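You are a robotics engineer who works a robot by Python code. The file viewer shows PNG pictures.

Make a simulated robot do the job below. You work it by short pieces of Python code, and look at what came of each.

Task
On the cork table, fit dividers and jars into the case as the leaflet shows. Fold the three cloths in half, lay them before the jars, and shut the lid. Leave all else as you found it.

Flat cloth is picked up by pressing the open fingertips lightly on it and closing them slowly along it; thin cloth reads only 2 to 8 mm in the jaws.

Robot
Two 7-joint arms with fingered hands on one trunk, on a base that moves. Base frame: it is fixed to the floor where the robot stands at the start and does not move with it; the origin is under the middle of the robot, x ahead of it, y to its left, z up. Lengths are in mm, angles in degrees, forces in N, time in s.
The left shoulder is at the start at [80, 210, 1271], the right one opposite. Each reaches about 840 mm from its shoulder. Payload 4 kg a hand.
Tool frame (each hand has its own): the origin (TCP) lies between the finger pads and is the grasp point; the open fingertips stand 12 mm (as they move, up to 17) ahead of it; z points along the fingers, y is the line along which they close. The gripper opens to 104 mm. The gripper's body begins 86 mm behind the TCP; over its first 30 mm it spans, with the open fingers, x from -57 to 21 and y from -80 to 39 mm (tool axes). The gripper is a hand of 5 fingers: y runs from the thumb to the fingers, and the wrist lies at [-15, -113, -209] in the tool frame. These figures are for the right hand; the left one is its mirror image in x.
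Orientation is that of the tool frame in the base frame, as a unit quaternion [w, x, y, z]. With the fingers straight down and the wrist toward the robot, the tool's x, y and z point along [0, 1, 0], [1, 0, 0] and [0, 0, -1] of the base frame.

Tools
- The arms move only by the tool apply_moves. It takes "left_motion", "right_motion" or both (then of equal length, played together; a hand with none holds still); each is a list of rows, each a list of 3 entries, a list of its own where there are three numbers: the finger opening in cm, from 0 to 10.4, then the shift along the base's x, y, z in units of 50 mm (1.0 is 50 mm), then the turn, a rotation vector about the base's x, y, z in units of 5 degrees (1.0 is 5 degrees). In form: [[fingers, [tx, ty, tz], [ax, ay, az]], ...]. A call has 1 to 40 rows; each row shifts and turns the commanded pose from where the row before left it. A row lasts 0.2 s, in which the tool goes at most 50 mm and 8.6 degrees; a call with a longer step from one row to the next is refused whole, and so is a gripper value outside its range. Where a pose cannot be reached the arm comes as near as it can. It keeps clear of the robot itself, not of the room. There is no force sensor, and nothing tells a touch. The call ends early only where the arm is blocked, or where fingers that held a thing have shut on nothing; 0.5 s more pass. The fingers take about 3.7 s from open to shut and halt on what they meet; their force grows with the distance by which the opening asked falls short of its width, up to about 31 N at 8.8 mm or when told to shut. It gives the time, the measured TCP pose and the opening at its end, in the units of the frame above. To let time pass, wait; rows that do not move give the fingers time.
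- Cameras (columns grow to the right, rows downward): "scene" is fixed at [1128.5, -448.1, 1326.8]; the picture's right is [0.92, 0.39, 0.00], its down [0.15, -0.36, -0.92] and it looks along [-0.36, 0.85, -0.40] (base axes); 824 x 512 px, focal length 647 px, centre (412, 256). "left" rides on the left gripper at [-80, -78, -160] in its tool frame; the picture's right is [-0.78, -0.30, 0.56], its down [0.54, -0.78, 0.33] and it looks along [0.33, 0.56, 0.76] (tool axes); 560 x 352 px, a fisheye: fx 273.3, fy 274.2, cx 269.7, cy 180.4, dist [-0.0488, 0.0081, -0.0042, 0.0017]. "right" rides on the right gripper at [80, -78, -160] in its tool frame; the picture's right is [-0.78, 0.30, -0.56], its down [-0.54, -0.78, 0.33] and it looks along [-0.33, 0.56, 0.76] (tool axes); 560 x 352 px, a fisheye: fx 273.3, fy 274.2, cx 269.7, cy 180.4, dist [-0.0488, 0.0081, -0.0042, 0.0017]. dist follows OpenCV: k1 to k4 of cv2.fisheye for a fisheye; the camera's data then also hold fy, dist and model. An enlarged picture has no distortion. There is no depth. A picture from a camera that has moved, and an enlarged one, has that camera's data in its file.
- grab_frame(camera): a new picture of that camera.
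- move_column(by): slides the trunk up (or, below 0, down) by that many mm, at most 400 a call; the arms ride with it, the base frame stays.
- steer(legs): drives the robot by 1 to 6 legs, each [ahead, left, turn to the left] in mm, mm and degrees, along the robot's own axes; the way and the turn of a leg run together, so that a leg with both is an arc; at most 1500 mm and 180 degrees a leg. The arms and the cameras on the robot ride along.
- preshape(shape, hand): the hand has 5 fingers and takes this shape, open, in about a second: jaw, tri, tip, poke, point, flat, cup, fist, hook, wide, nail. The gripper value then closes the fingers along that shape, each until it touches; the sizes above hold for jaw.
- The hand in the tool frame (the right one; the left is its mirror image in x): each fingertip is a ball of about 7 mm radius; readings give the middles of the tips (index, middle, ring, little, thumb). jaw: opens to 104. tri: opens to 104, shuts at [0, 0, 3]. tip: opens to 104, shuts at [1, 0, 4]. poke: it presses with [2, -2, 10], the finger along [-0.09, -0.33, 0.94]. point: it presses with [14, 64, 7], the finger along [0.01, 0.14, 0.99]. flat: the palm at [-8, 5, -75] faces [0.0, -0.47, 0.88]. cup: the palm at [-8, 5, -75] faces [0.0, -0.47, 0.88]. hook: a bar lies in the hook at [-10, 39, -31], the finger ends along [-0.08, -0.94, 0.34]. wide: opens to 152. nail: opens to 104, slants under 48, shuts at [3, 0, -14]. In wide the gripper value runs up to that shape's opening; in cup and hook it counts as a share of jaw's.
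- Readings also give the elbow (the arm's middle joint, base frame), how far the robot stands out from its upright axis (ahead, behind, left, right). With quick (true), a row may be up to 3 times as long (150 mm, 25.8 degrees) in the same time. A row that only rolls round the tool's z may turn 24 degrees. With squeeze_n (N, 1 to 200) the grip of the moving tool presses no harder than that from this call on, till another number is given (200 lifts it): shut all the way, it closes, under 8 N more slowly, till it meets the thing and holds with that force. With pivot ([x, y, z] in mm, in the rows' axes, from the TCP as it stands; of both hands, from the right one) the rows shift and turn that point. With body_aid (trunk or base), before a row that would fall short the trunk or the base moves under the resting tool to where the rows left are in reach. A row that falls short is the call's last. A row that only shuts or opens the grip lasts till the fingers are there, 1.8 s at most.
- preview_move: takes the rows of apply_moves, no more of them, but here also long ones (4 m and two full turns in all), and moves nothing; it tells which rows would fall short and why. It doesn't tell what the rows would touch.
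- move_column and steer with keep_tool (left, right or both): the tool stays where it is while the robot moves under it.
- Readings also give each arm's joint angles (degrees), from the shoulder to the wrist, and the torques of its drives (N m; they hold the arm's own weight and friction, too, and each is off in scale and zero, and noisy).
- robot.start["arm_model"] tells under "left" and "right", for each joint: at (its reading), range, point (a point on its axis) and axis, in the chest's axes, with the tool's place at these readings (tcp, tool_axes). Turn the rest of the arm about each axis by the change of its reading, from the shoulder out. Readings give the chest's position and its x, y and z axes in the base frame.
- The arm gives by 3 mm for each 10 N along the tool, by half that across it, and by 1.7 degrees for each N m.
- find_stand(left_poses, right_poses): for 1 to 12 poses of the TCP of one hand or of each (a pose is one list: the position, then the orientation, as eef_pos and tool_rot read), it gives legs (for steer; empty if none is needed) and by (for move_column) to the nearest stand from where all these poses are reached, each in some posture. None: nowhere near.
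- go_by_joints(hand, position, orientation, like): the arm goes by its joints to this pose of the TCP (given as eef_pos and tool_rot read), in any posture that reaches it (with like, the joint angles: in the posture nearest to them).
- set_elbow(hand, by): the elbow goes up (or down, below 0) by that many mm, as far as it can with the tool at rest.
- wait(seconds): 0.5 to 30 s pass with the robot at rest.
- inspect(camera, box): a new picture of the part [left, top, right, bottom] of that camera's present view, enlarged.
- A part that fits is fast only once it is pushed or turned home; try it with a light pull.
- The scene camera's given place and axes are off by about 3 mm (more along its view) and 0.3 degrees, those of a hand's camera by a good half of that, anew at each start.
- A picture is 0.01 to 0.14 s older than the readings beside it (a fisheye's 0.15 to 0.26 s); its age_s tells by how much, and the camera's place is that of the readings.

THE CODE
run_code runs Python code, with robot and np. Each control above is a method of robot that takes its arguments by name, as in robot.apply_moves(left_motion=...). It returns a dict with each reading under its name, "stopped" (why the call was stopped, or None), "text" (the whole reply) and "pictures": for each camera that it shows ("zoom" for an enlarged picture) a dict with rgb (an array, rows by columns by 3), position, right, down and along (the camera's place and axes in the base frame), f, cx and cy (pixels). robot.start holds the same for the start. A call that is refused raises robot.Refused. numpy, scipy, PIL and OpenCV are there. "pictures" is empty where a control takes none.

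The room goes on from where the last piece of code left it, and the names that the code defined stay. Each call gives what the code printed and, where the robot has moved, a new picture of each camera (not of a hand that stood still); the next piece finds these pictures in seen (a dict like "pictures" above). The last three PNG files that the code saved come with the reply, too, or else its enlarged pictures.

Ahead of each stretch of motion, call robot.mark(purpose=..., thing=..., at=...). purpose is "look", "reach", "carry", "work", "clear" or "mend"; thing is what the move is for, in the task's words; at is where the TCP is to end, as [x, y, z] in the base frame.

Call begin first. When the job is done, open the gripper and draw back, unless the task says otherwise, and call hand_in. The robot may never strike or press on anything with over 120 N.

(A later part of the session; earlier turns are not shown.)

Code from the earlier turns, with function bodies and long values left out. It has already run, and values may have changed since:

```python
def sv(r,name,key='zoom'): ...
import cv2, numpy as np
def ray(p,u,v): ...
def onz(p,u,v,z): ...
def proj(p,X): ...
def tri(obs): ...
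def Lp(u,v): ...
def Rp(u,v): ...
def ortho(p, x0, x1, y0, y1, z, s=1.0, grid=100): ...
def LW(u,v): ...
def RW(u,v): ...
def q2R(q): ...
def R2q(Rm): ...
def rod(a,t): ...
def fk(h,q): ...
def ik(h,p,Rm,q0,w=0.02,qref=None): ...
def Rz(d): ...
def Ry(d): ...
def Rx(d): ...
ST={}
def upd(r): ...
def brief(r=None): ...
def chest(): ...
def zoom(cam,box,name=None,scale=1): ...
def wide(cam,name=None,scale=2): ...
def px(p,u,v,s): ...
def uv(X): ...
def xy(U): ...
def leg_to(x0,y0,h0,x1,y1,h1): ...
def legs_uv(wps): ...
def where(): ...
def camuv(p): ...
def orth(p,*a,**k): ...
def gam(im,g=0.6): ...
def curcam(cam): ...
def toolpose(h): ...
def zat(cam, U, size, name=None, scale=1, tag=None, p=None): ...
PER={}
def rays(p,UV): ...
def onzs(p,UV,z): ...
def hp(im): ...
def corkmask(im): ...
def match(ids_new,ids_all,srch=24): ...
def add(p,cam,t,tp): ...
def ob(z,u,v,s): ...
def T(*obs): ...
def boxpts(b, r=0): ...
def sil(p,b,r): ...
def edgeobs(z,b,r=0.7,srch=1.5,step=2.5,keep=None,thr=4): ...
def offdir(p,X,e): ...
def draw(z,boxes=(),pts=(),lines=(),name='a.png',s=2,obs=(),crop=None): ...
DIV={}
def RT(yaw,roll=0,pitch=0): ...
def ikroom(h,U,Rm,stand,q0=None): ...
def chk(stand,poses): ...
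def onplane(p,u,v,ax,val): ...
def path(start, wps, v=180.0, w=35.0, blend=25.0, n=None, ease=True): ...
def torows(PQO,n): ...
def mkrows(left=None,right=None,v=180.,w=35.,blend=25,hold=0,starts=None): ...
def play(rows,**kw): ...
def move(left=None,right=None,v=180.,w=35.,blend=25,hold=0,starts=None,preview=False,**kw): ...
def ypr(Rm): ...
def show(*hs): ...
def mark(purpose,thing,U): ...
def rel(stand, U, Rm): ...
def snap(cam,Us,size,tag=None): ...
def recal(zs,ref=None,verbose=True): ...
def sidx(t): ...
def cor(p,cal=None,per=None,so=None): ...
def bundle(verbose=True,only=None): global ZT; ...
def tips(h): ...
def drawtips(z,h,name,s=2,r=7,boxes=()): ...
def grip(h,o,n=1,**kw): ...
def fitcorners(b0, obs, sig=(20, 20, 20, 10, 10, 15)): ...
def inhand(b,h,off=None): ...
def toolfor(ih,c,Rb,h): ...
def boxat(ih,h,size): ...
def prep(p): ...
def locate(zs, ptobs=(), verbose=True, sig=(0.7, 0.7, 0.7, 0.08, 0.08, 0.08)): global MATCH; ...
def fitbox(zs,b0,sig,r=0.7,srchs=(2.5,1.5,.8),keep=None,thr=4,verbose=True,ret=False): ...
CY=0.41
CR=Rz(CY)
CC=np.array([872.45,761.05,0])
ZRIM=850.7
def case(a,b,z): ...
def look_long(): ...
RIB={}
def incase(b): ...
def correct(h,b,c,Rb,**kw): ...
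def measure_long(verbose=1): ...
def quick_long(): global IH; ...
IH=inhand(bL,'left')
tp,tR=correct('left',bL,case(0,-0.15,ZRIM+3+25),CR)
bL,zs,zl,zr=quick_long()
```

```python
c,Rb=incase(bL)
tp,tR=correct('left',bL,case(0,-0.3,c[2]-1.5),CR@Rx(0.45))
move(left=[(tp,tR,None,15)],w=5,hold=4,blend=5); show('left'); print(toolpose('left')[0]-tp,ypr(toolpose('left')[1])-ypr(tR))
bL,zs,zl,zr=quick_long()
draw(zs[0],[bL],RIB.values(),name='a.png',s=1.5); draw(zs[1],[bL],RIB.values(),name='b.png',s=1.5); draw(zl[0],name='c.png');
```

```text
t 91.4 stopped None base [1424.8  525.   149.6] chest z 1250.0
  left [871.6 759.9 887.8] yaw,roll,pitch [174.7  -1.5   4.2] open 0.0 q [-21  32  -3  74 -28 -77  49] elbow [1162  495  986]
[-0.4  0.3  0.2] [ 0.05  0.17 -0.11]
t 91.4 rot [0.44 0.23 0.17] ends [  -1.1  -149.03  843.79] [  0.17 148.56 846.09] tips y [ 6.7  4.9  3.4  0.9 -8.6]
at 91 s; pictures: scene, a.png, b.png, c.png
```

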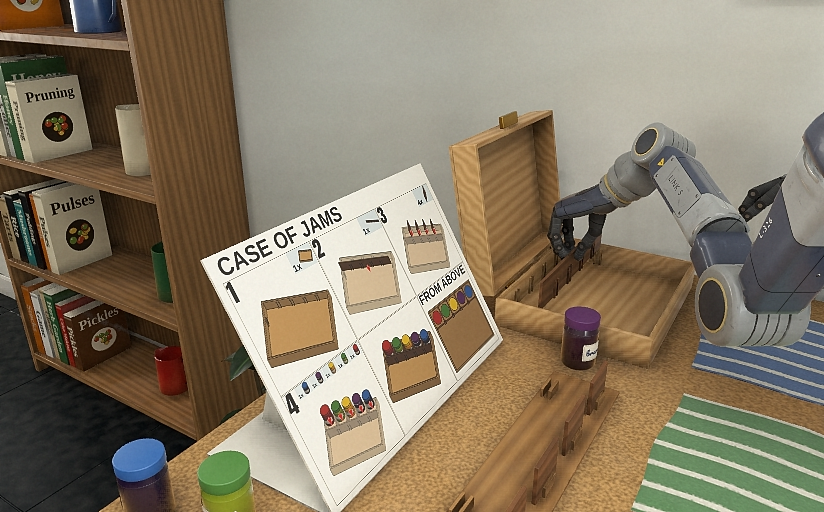

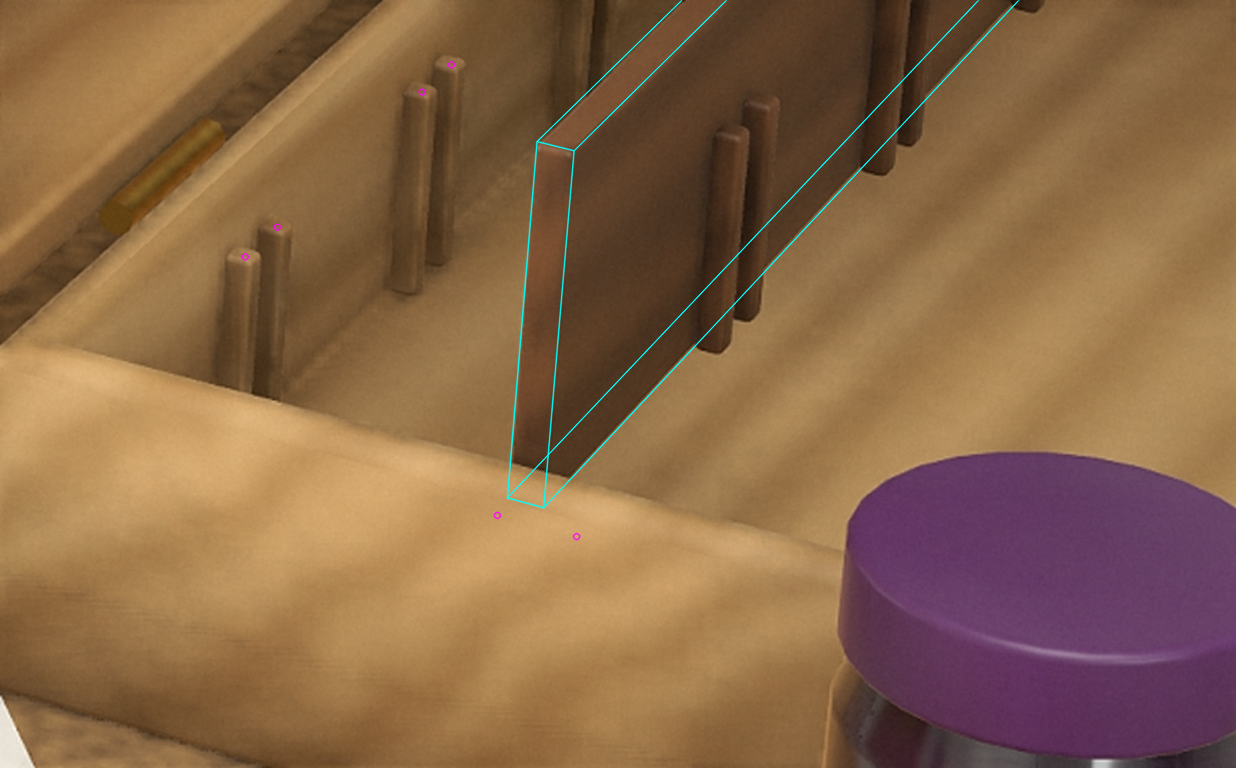

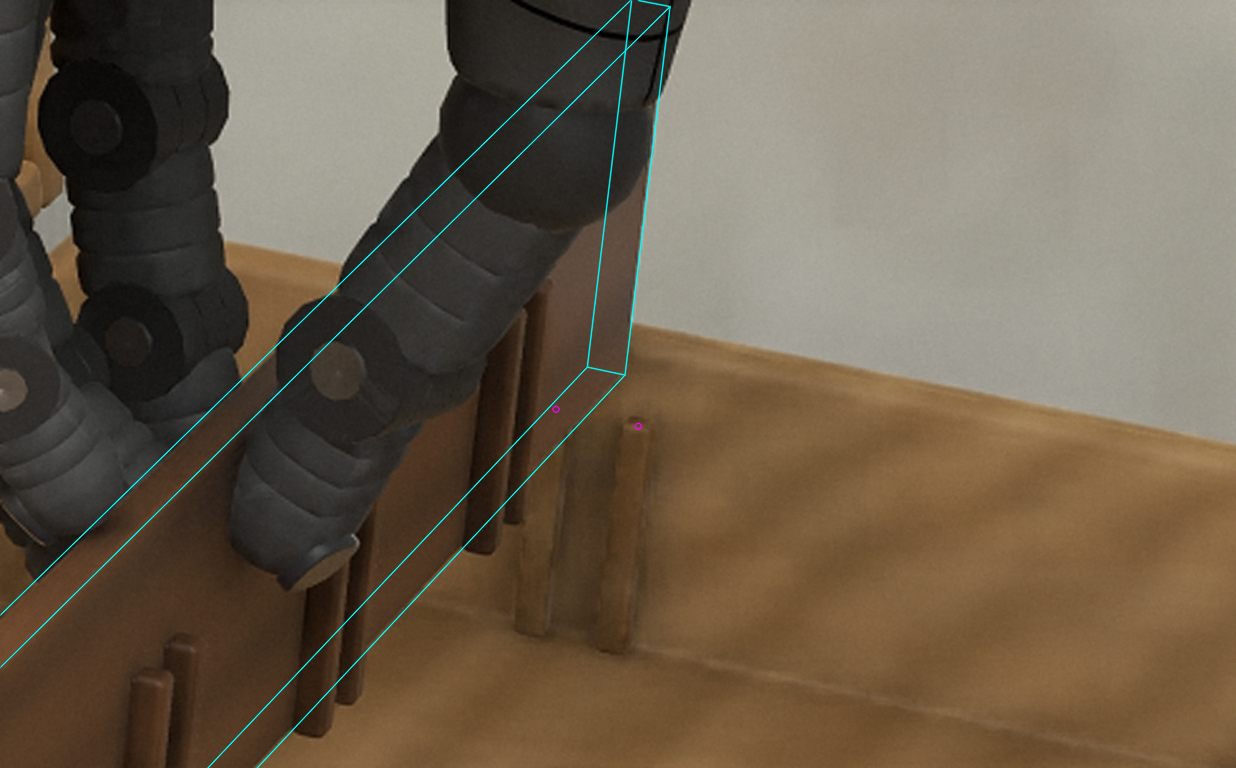

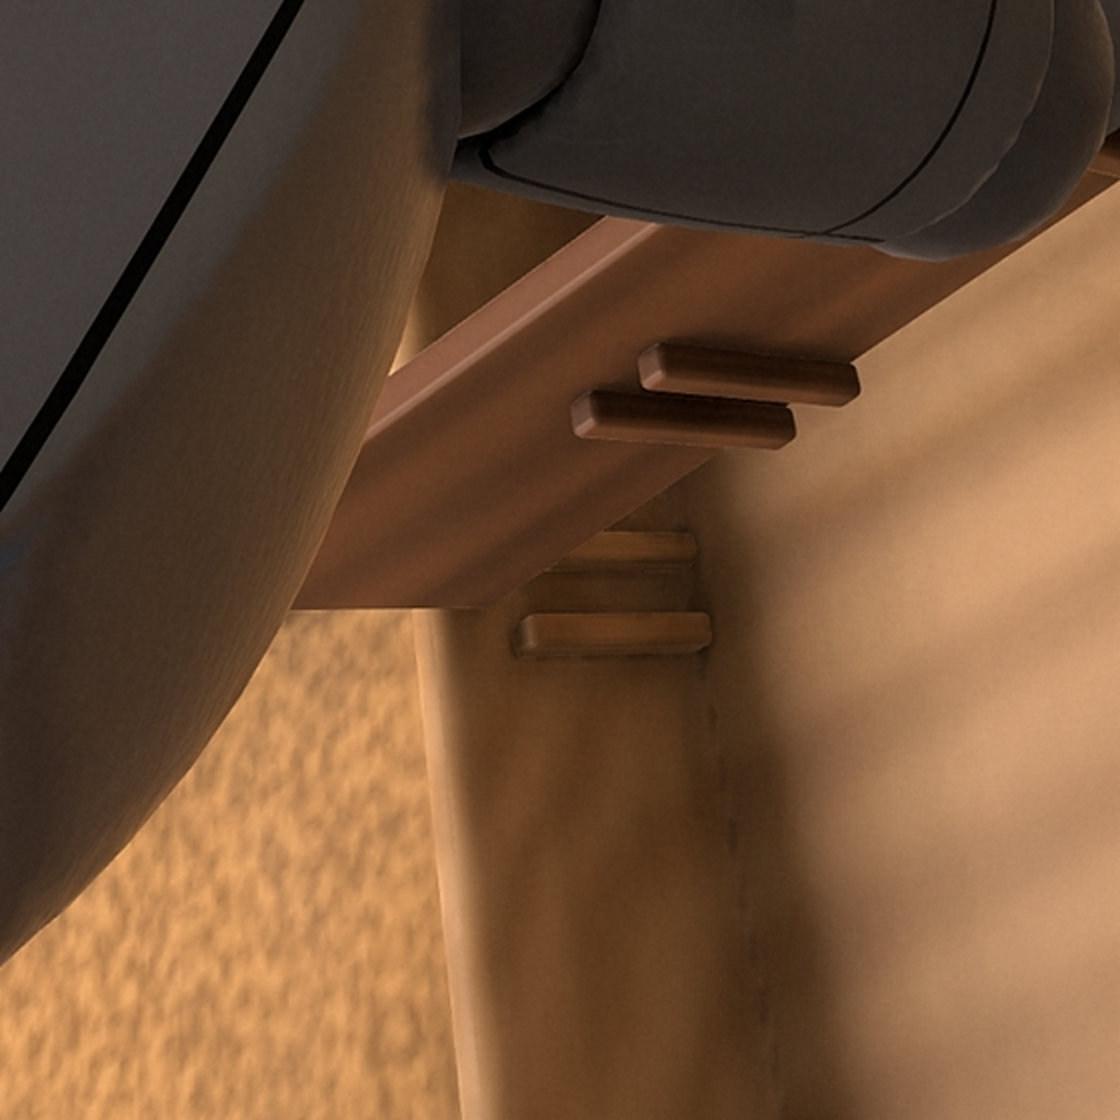

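```python
c,Rb=incase(bL)
tp,tR=correct('left',bL,case(0,-0.1,c[2]-2),CR@Rx(0.3))
move(left=[(tp,tR,None,10),(tp+[0,0,-8.5],None,None,15)],w=5,hold=3,blend=5); show('left'); print(toolpose('left')[0]-tp,ypr(toolpose('left')[1])-ypr(tR))
bL,zs,zl,zr=quick_long()
draw(zr[0],[bL],RIB.values(),name='a.png'); draw(zs[1],[bL],RIB.values(),name='b.png',s=1.5); draw(zl[0],name='c.png');
```

```text
t 93.1 stopped None base [1424.8  525.   149.6] chest z 1250.0
  left [872.7 761.1 878. ] yaw,roll,pitch [175.   -1.2   4.2] open 0.0 q [-22  32  -3  72 -29 -76  50] elbow [1163  494  985]
[ 0.81  0.84 -7.8 ] [0.08 0.19 0.2 ]
t 93.1 rot [-0.11  0.97  0.34] ends [   0.91 -149.01  838.08] [  1.3  148.59 837.54] tips y [ 6.7  4.9  3.4  0.8 -8.6]
at 93 s; pictures: scene, left, a.png, b.png, c.png
```

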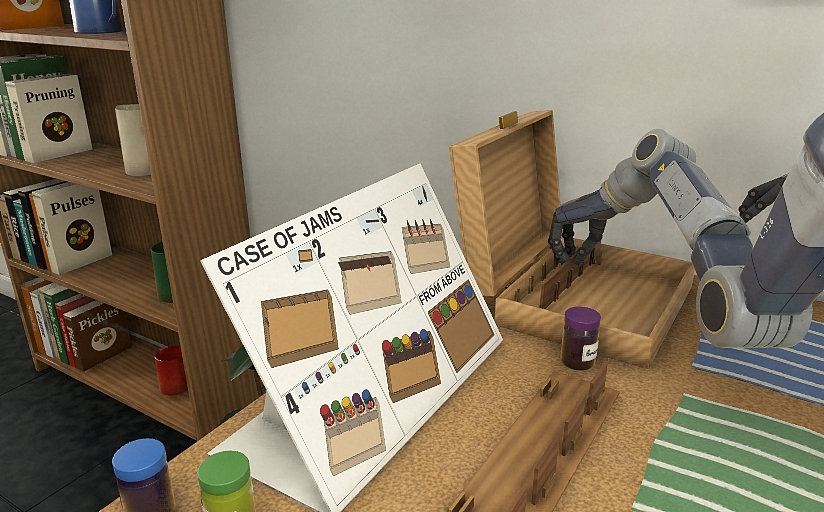

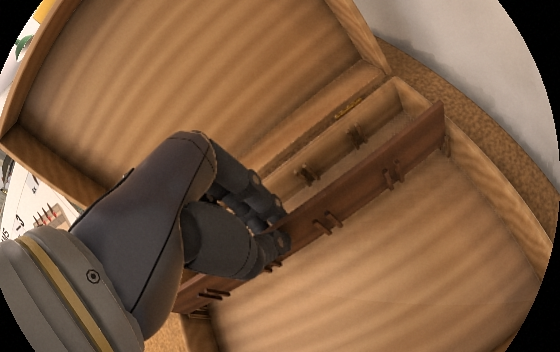

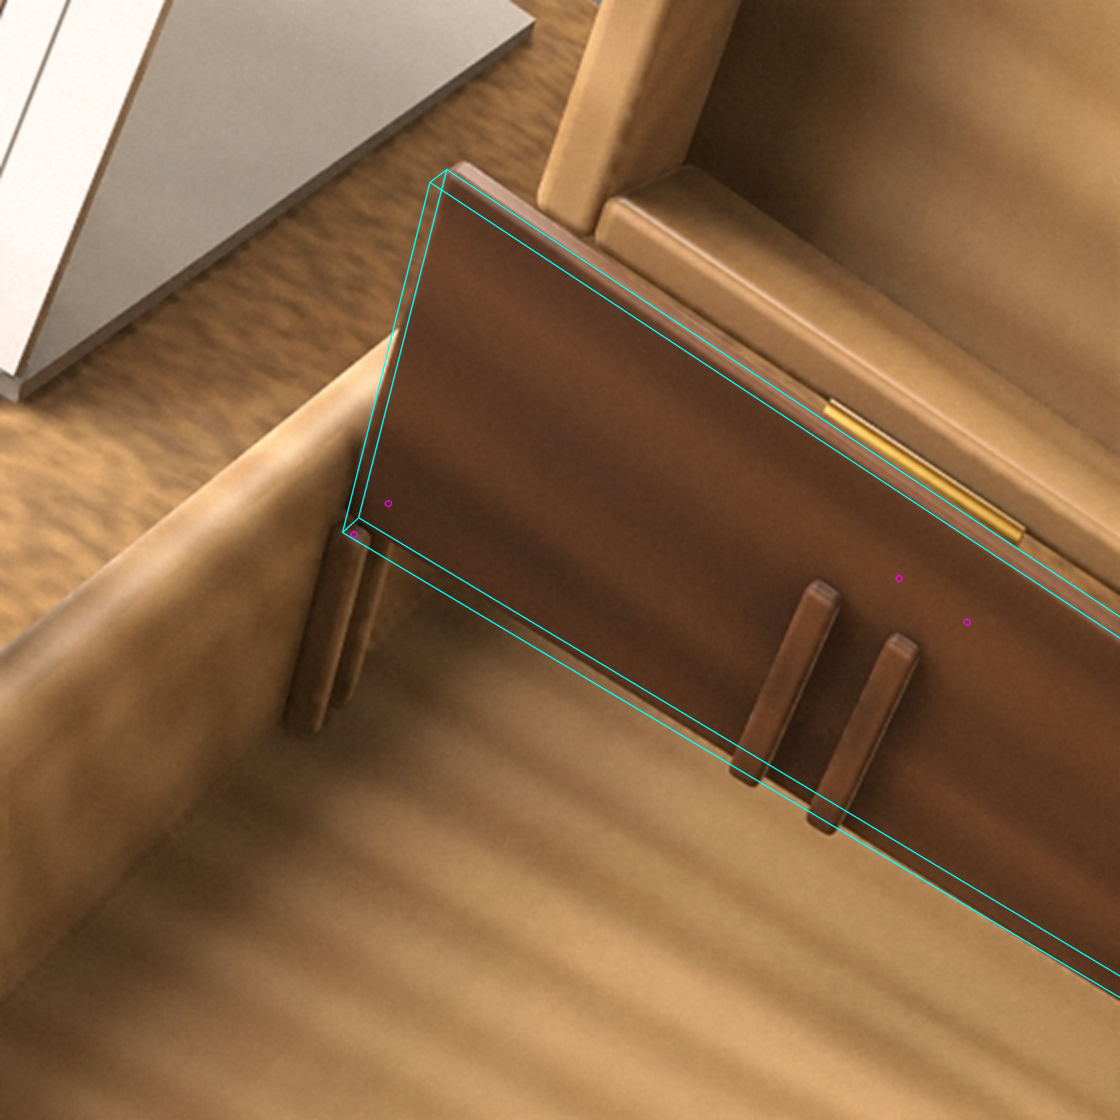

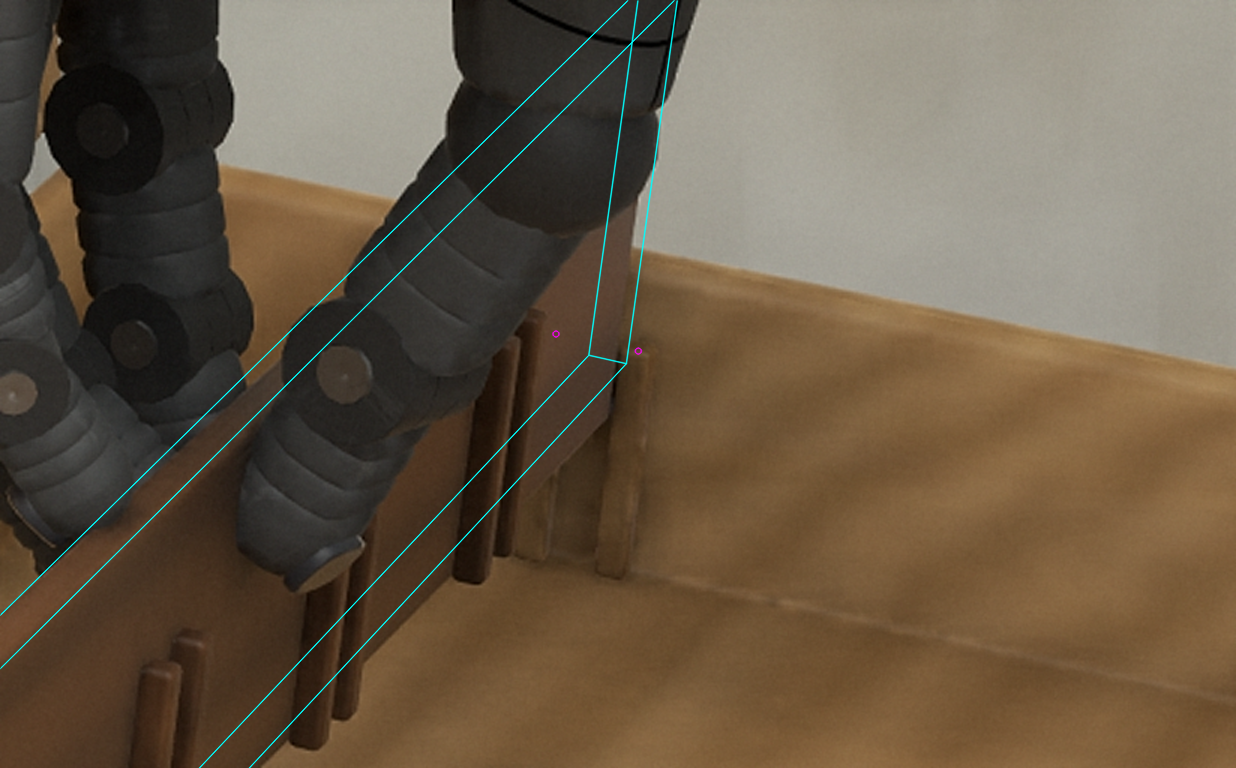

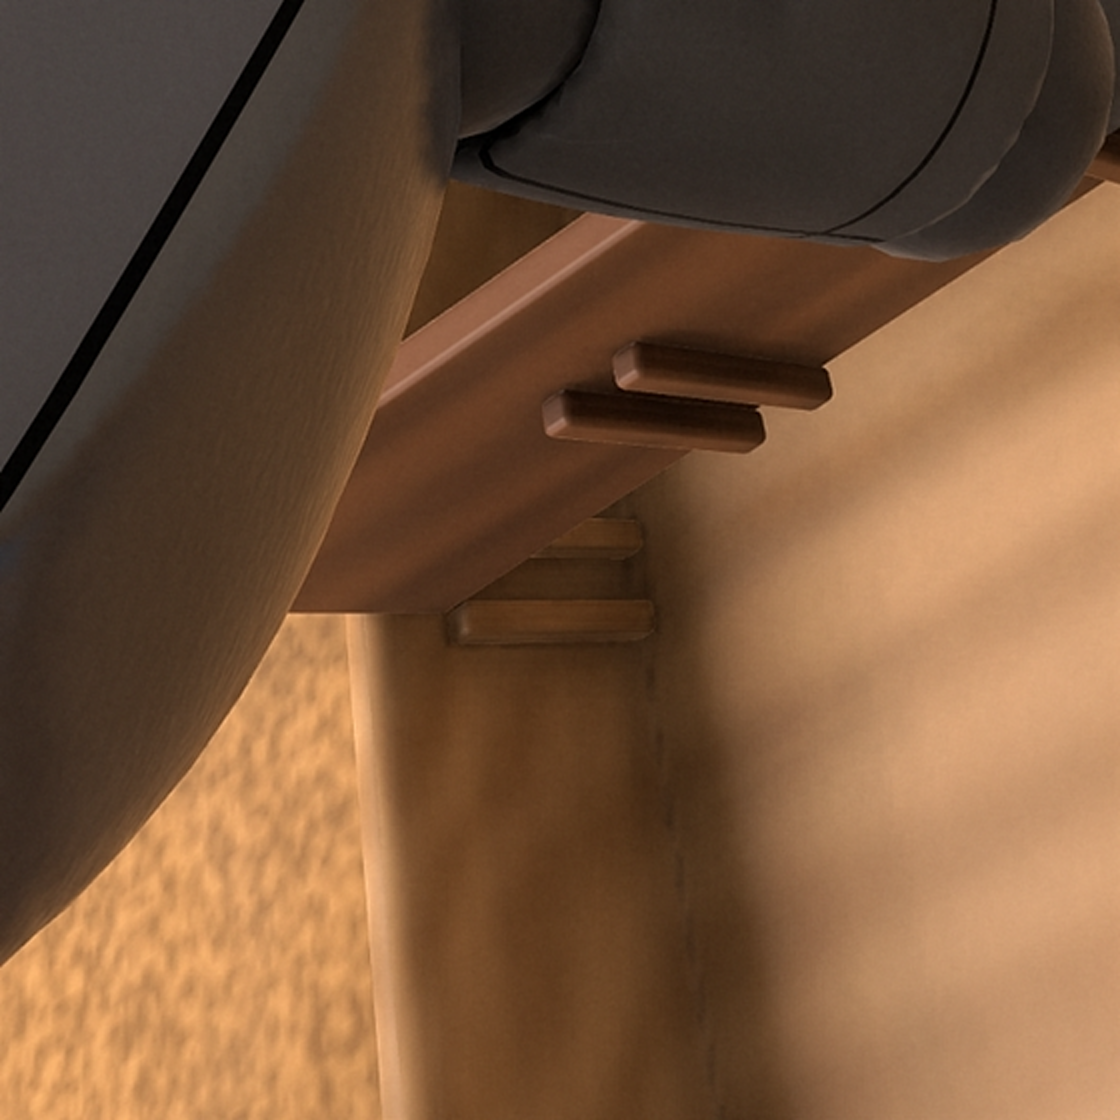

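```python
b0=np.r_[case(0.8,0,859.8),-2,0.6,0.6,DIV['L'][6:]]
bL,O,e=fitbox(zs+zr,b0,[2,2,2,2,2,2,0,0,0],ret=True,verbose=2); c,Rb=incase(bL); print('ends',c+Rb@[0,-148.8,-25],c+Rb@[0,148.8,-25]); IH=inhand(bL,'left')
draw(zr[0],[bL],RIB.values(),name='a.png'); draw(zs[0],[bL],RIB.values(),name='b.png',s=1.5);
```

```text
fit [873.28, 761.08, 860.14, -2.13, 0.65, 0.56]  n 405 mad 0.06
{('right', np.int32(1), np.int32(3)): (79, -0.07), ('right', np.int32(1), np.int32(5)): (1, 0.01), ('right', np.int32(3), np.int32(7)): (1, -0.14), ('right', np.int32(4), np.int32(5)): (22, -0.02), ('right', np.int32(4), np.int32(6)): (89, -0.03), ('right', np.int32(6), np.int32(7)): (14, -0.02), ('scene', np.int32(0), np.int32(1)): (20, 0.0), ('scene', np.int32(1), np.int32(3)): (51, -0.01), ('scene', np.int32(3), np.int32(7)): (1, 0.26), ('scene', np.int32(4), np.int32(6)): (111, -0.02), ('scene', np.int32(6), np.int32(7)): (16, 0.06)}
ends [   0.98 -149.6   840.69] [  0.12 147.79 829.63]
at 93 s; pictures: a.png, b.png
```

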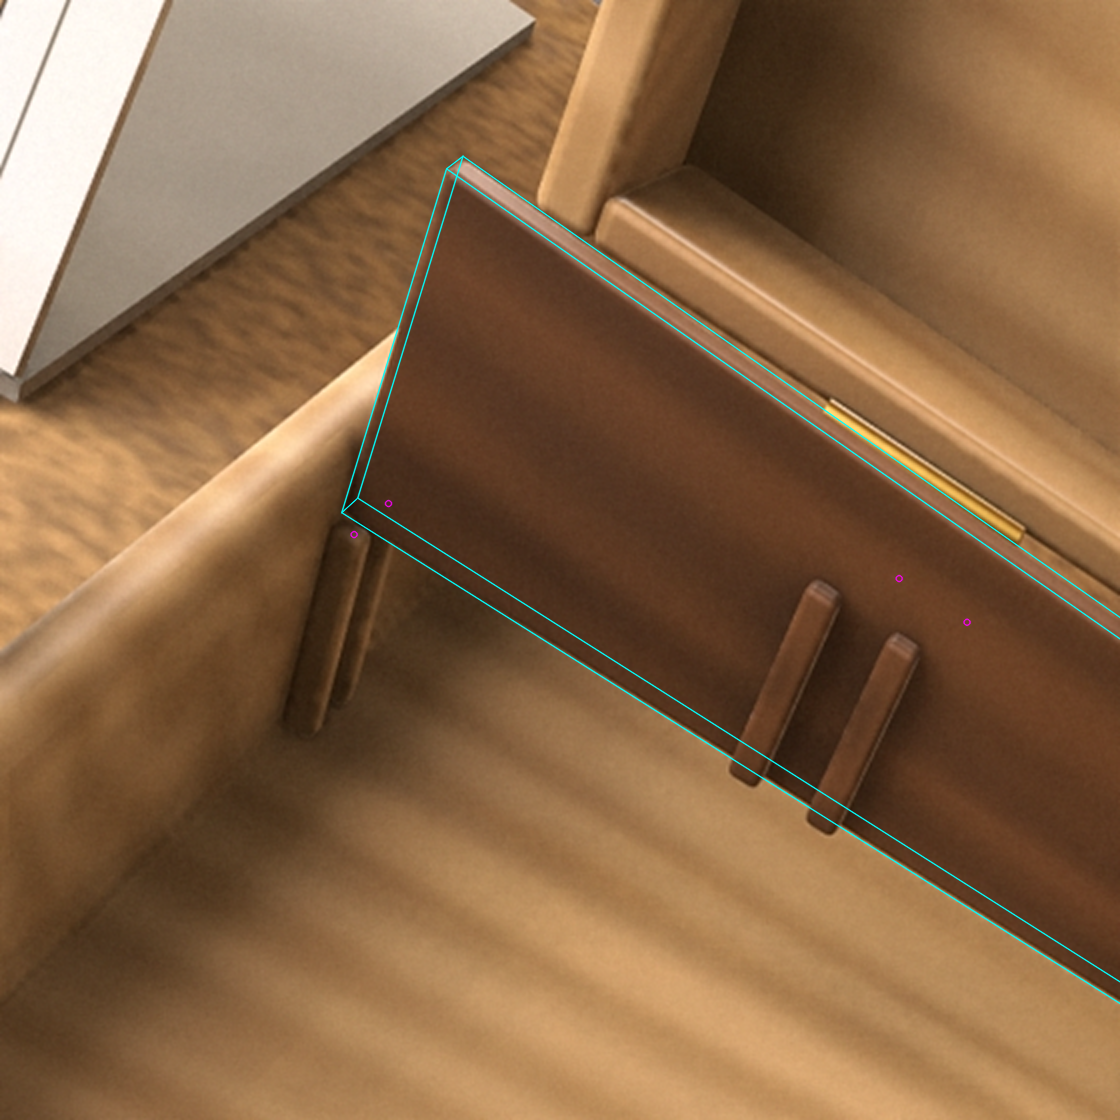

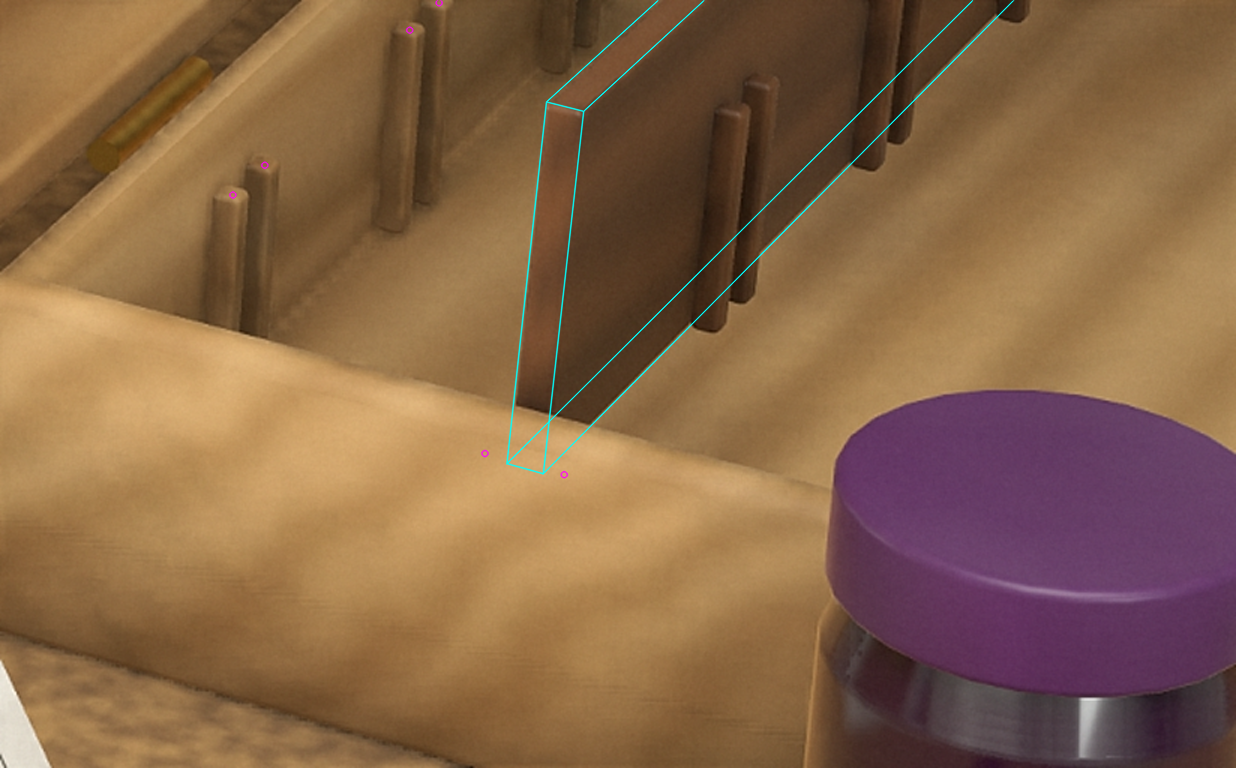

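```python
c,Rb=incase(bL)
t1=correct('left',bL,case(-0.2,0.2,c[2]+0.5),Rz(CY-0.25)@Rx(-2.2))
t2=correct('left',bL,case(-0.2,0.0,c[2]-1.5),Rz(CY-0.25)@Rx(0))
move(left=[(*t1,None,4),(*t2,None,10)],w=3.5,hold=3,blend=5); show('left')
bL,zs,zl,zr=quick_long()
draw(zr[0],[bL],RIB.values(),name='a.png'); draw(zs[1],[bL],RIB.values(),name='b.png',s=1.5); draw(zl[0],name='c.png');
```

```text
t 95.0 stopped None base [1424.8  525.   149.6] chest z 1250.0
  left [871.5 761.3 877.2] yaw,roll,pitch [174.6  -3.3   3.7] open 0.0 q [-21  31  -3  73 -27 -75  50] elbow [1164  491  983]
t 95.0 rot [-2.49 -0.25  0.75] ends [   0.98 -149.5   840.69] [ -0.77 147.82 827.74] tips y [ 6.7  4.9  2.7  1.3 -8.6]
at 95 s; pictures: scene, a.png, b.png, c.png
```

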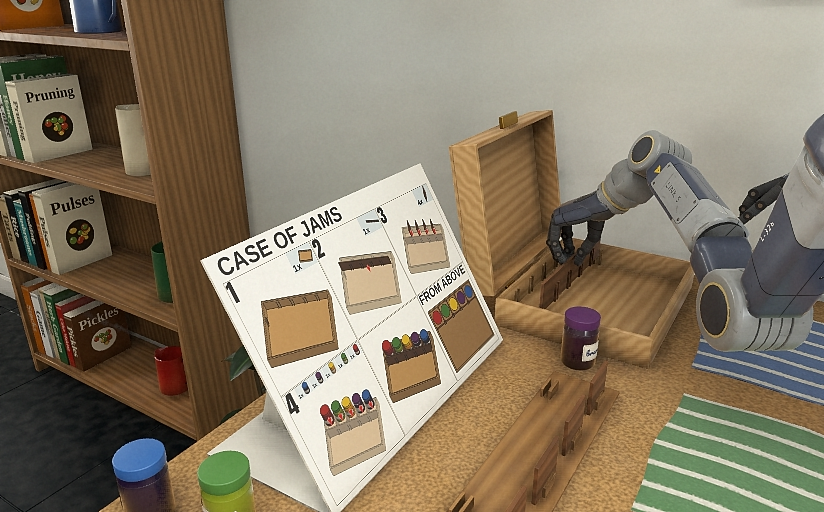

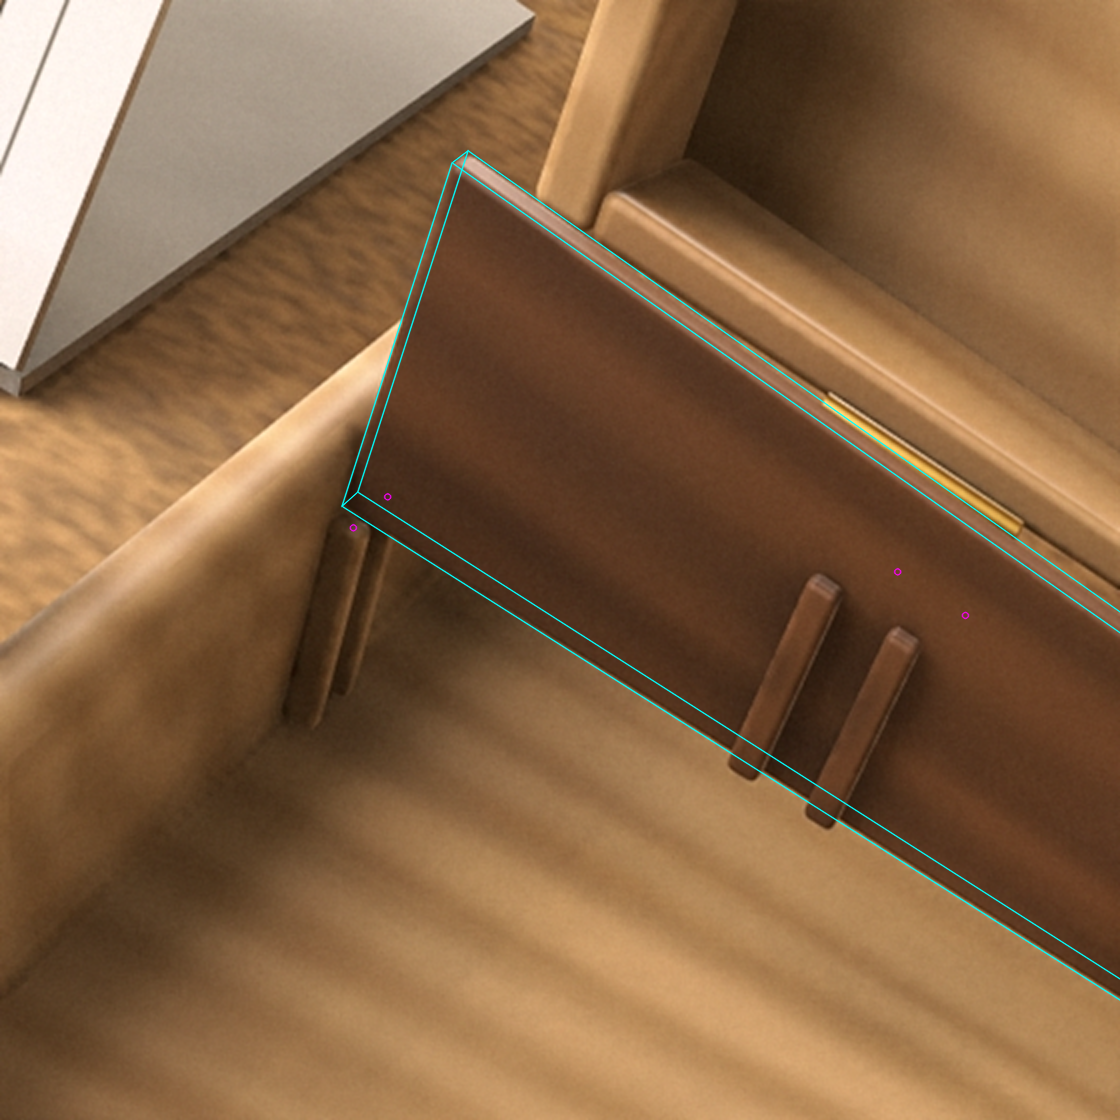

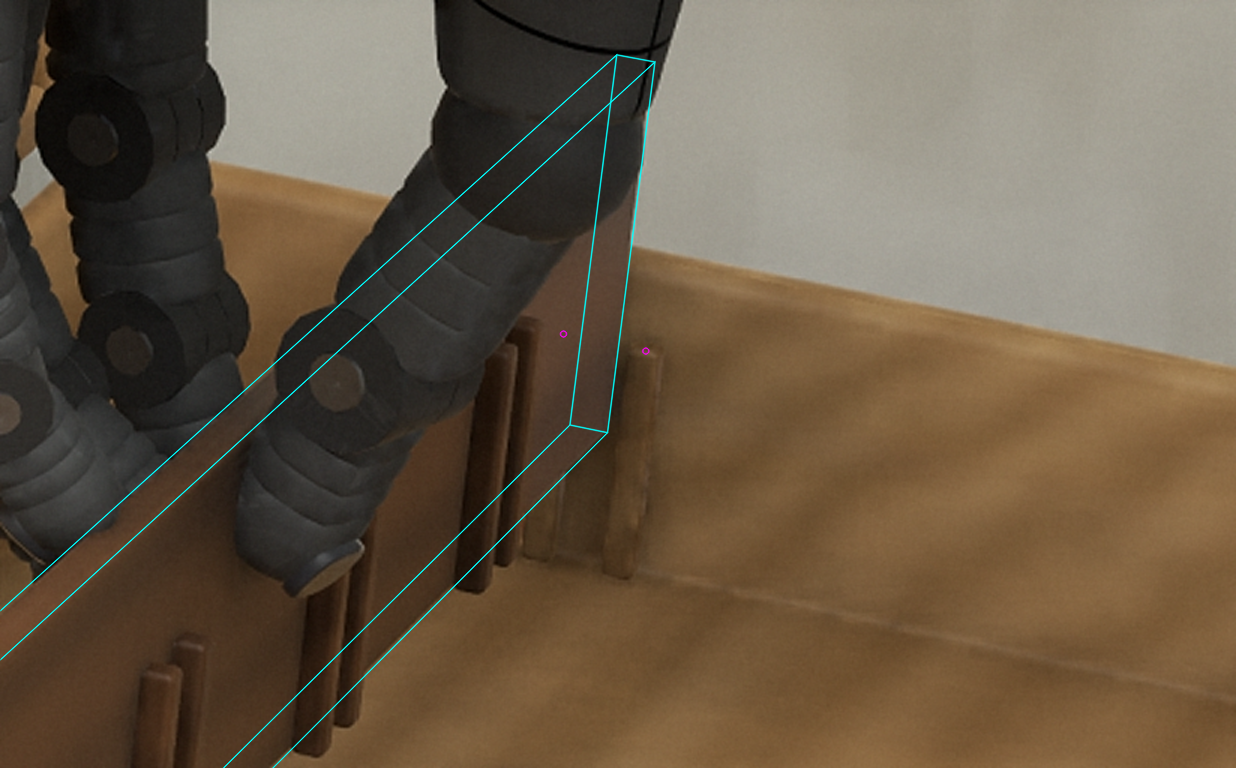

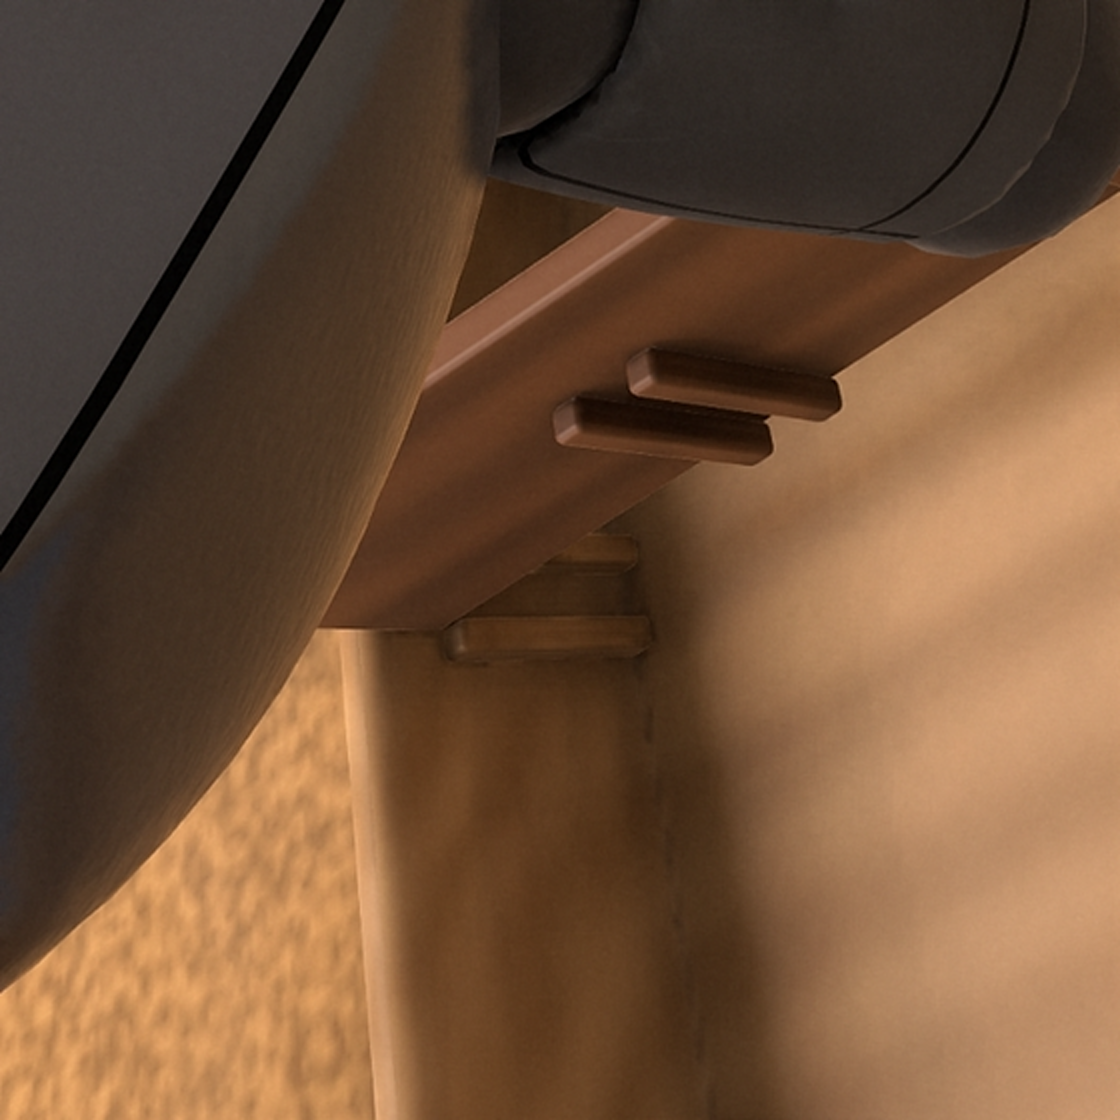

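```python
p,Rm=toolpose('left')
move(left=[(p+[-0.9,0,0.3],Rz(-0.9)@Rm,None,2)],w=2,hold=3,blend=5); show('left')
bL,zs,zl,zr=quick_long()
draw(zr[0],[bL],RIB.values(),name='a.png'); draw(zs[0],[bL],RIB.values(),name='b.png',s=1.5); draw(zl[0],name='c.png');
```

```text
t 96.3 stopped None base [1424.8  525.   149.6] chest z 1250.0
  left [871.1 761.  876.9] yaw,roll,pitch [173.9  -3.4   3.5] open 0.0 q [-20  31  -2  74 -26 -74  49] elbow [1164  490  983]
t 96.3 rot [-2.53 -0.91  0.74] ends [   0.87 -149.41  840.54] [ -0.73 147.89 827.37] tips y [ 6.7  4.9  3.1 -0.1 -8.6]
at 96 s; pictures: scene, a.png, b.png, c.png
```

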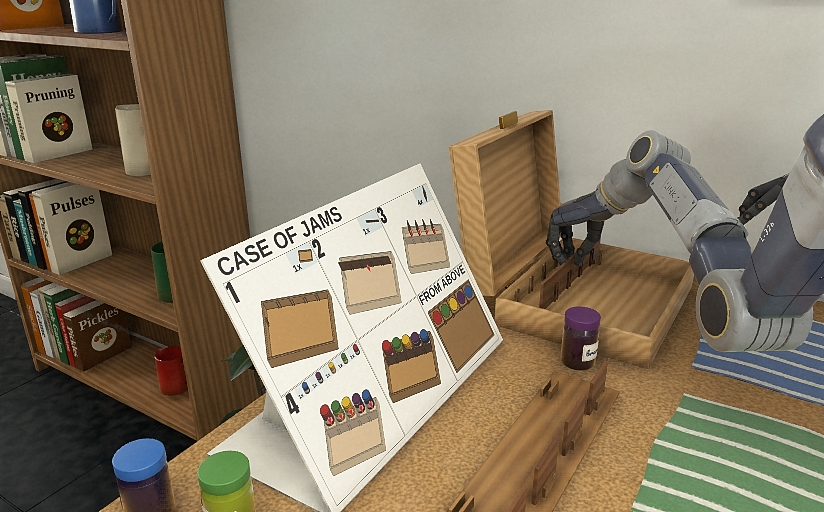

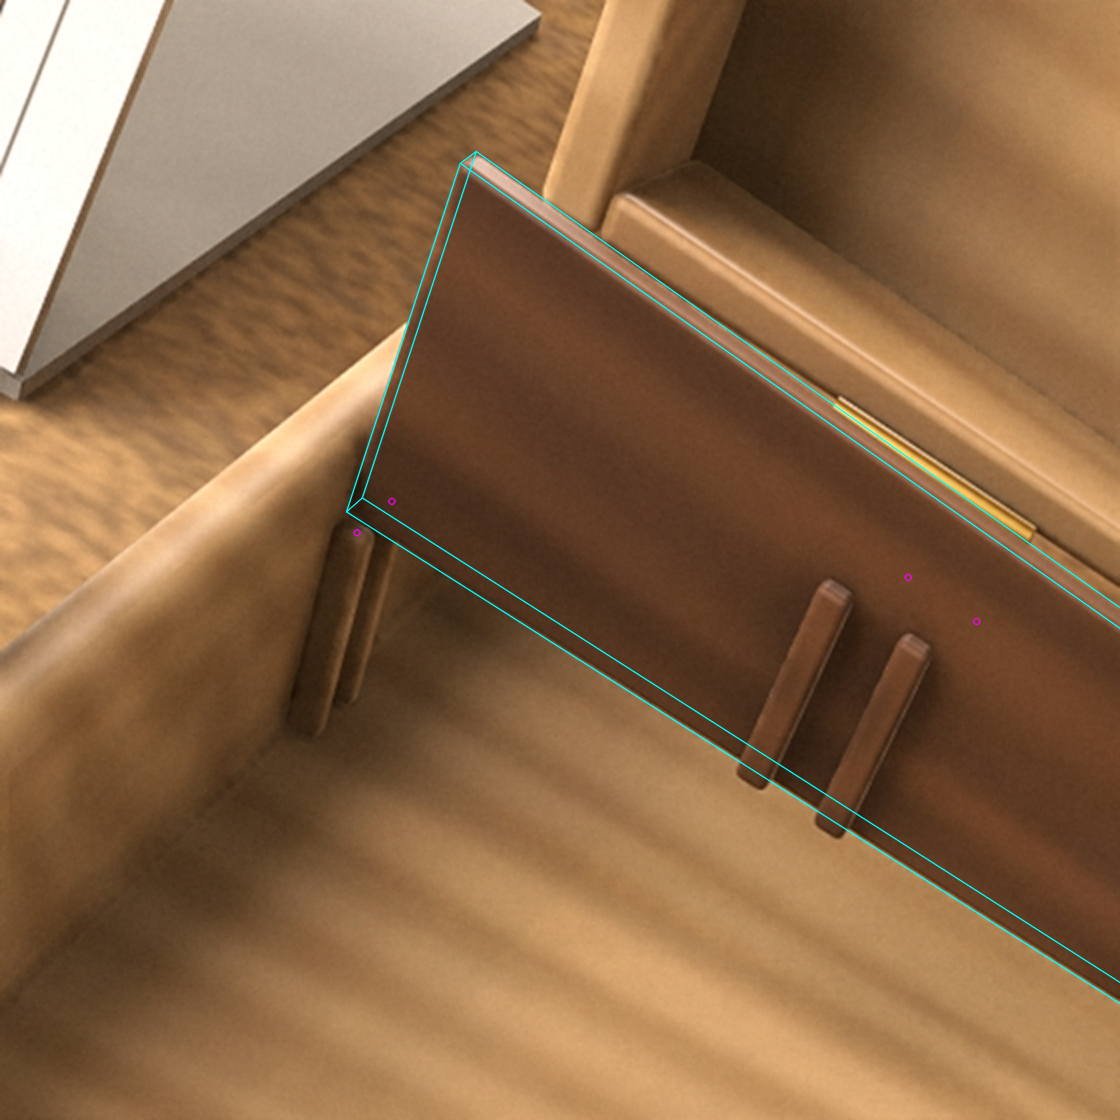

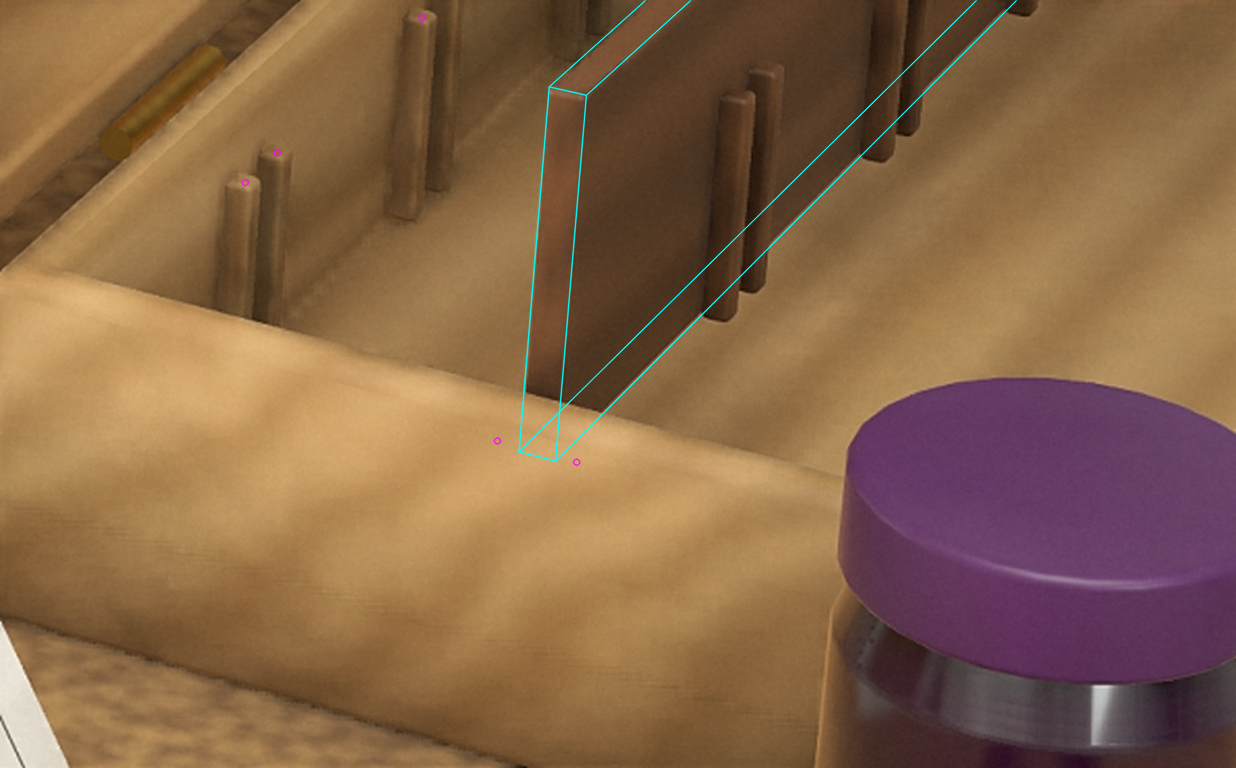

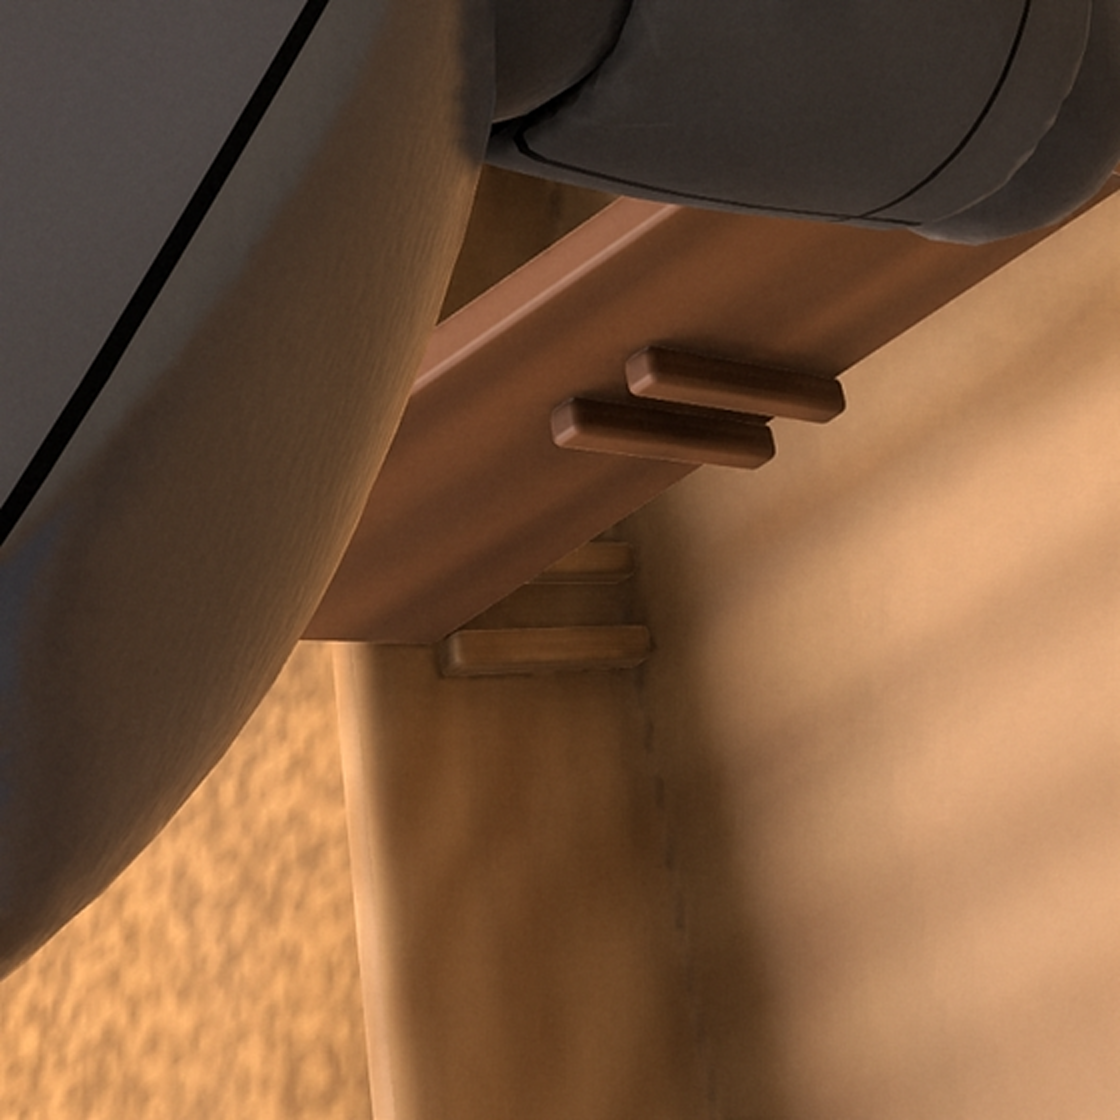

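```python
mark('mend','long divider',toolpose('left')[0])
p,Rm=toolpose('left')
move(left=[(p+[0.2,0,3.0],Rx(-2.4)@Rm,None,8)],w=5,hold=3,blend=5); show('left')
def refit_long(rolls=(-4,-3,-2,-1,0,1)):
    global IH
    b0,zs,zl,zr=look_long(); PER[('right',ST['clock'])]=PER[('right',86.4)].copy(); best=None
    for rl in rolls:
        b1=b0.copy(); b1[3]=rl; b1[5]=0.5; b1[1]=CC[1]
        b,O,e=fitbox(zs+zr,b1,[2,2,3,2,2,2,0,0,0],verbose=0,ret=True); sc_=np.sum(np.abs(e)<0.2)
        if best is None or sc_>best[0]: best=(sc_,b)
    b=best[1]; c,Rb=incase(b); print('t',ST['clock'],'inl',best[0],'rot',b[3:6],'ends',c+Rb@[0,-148.8,-25],c+Rb@[0,148.8,-25])
    IH=inhand(b,'left'); return b,zs,zl,zr
bL,zs,zl,zr=refit_long()
draw(zr[0],[bL],RIB.values(),name='a.png'); draw(zs[1],[bL],RIB.values(),name='b.png',s=1.5);
```

```text
t 97.7 stopped None base [1424.8  525.   149.6] chest z 1250.0
  left [871.1 760.4 879.8] yaw,roll,pitch [173.9  -1.5   3.3] open 0.0 q [-21  32  -3  73 -27 -76  48] elbow [1161  494  986]
t 97.7 inl 358 rot [-1.37 -1.05  0.73] ends [   0.82 -149.29  840.44] [ -0.77 148.22 833.29]
at 98 s; pictures: scene, a.png, b.png
```

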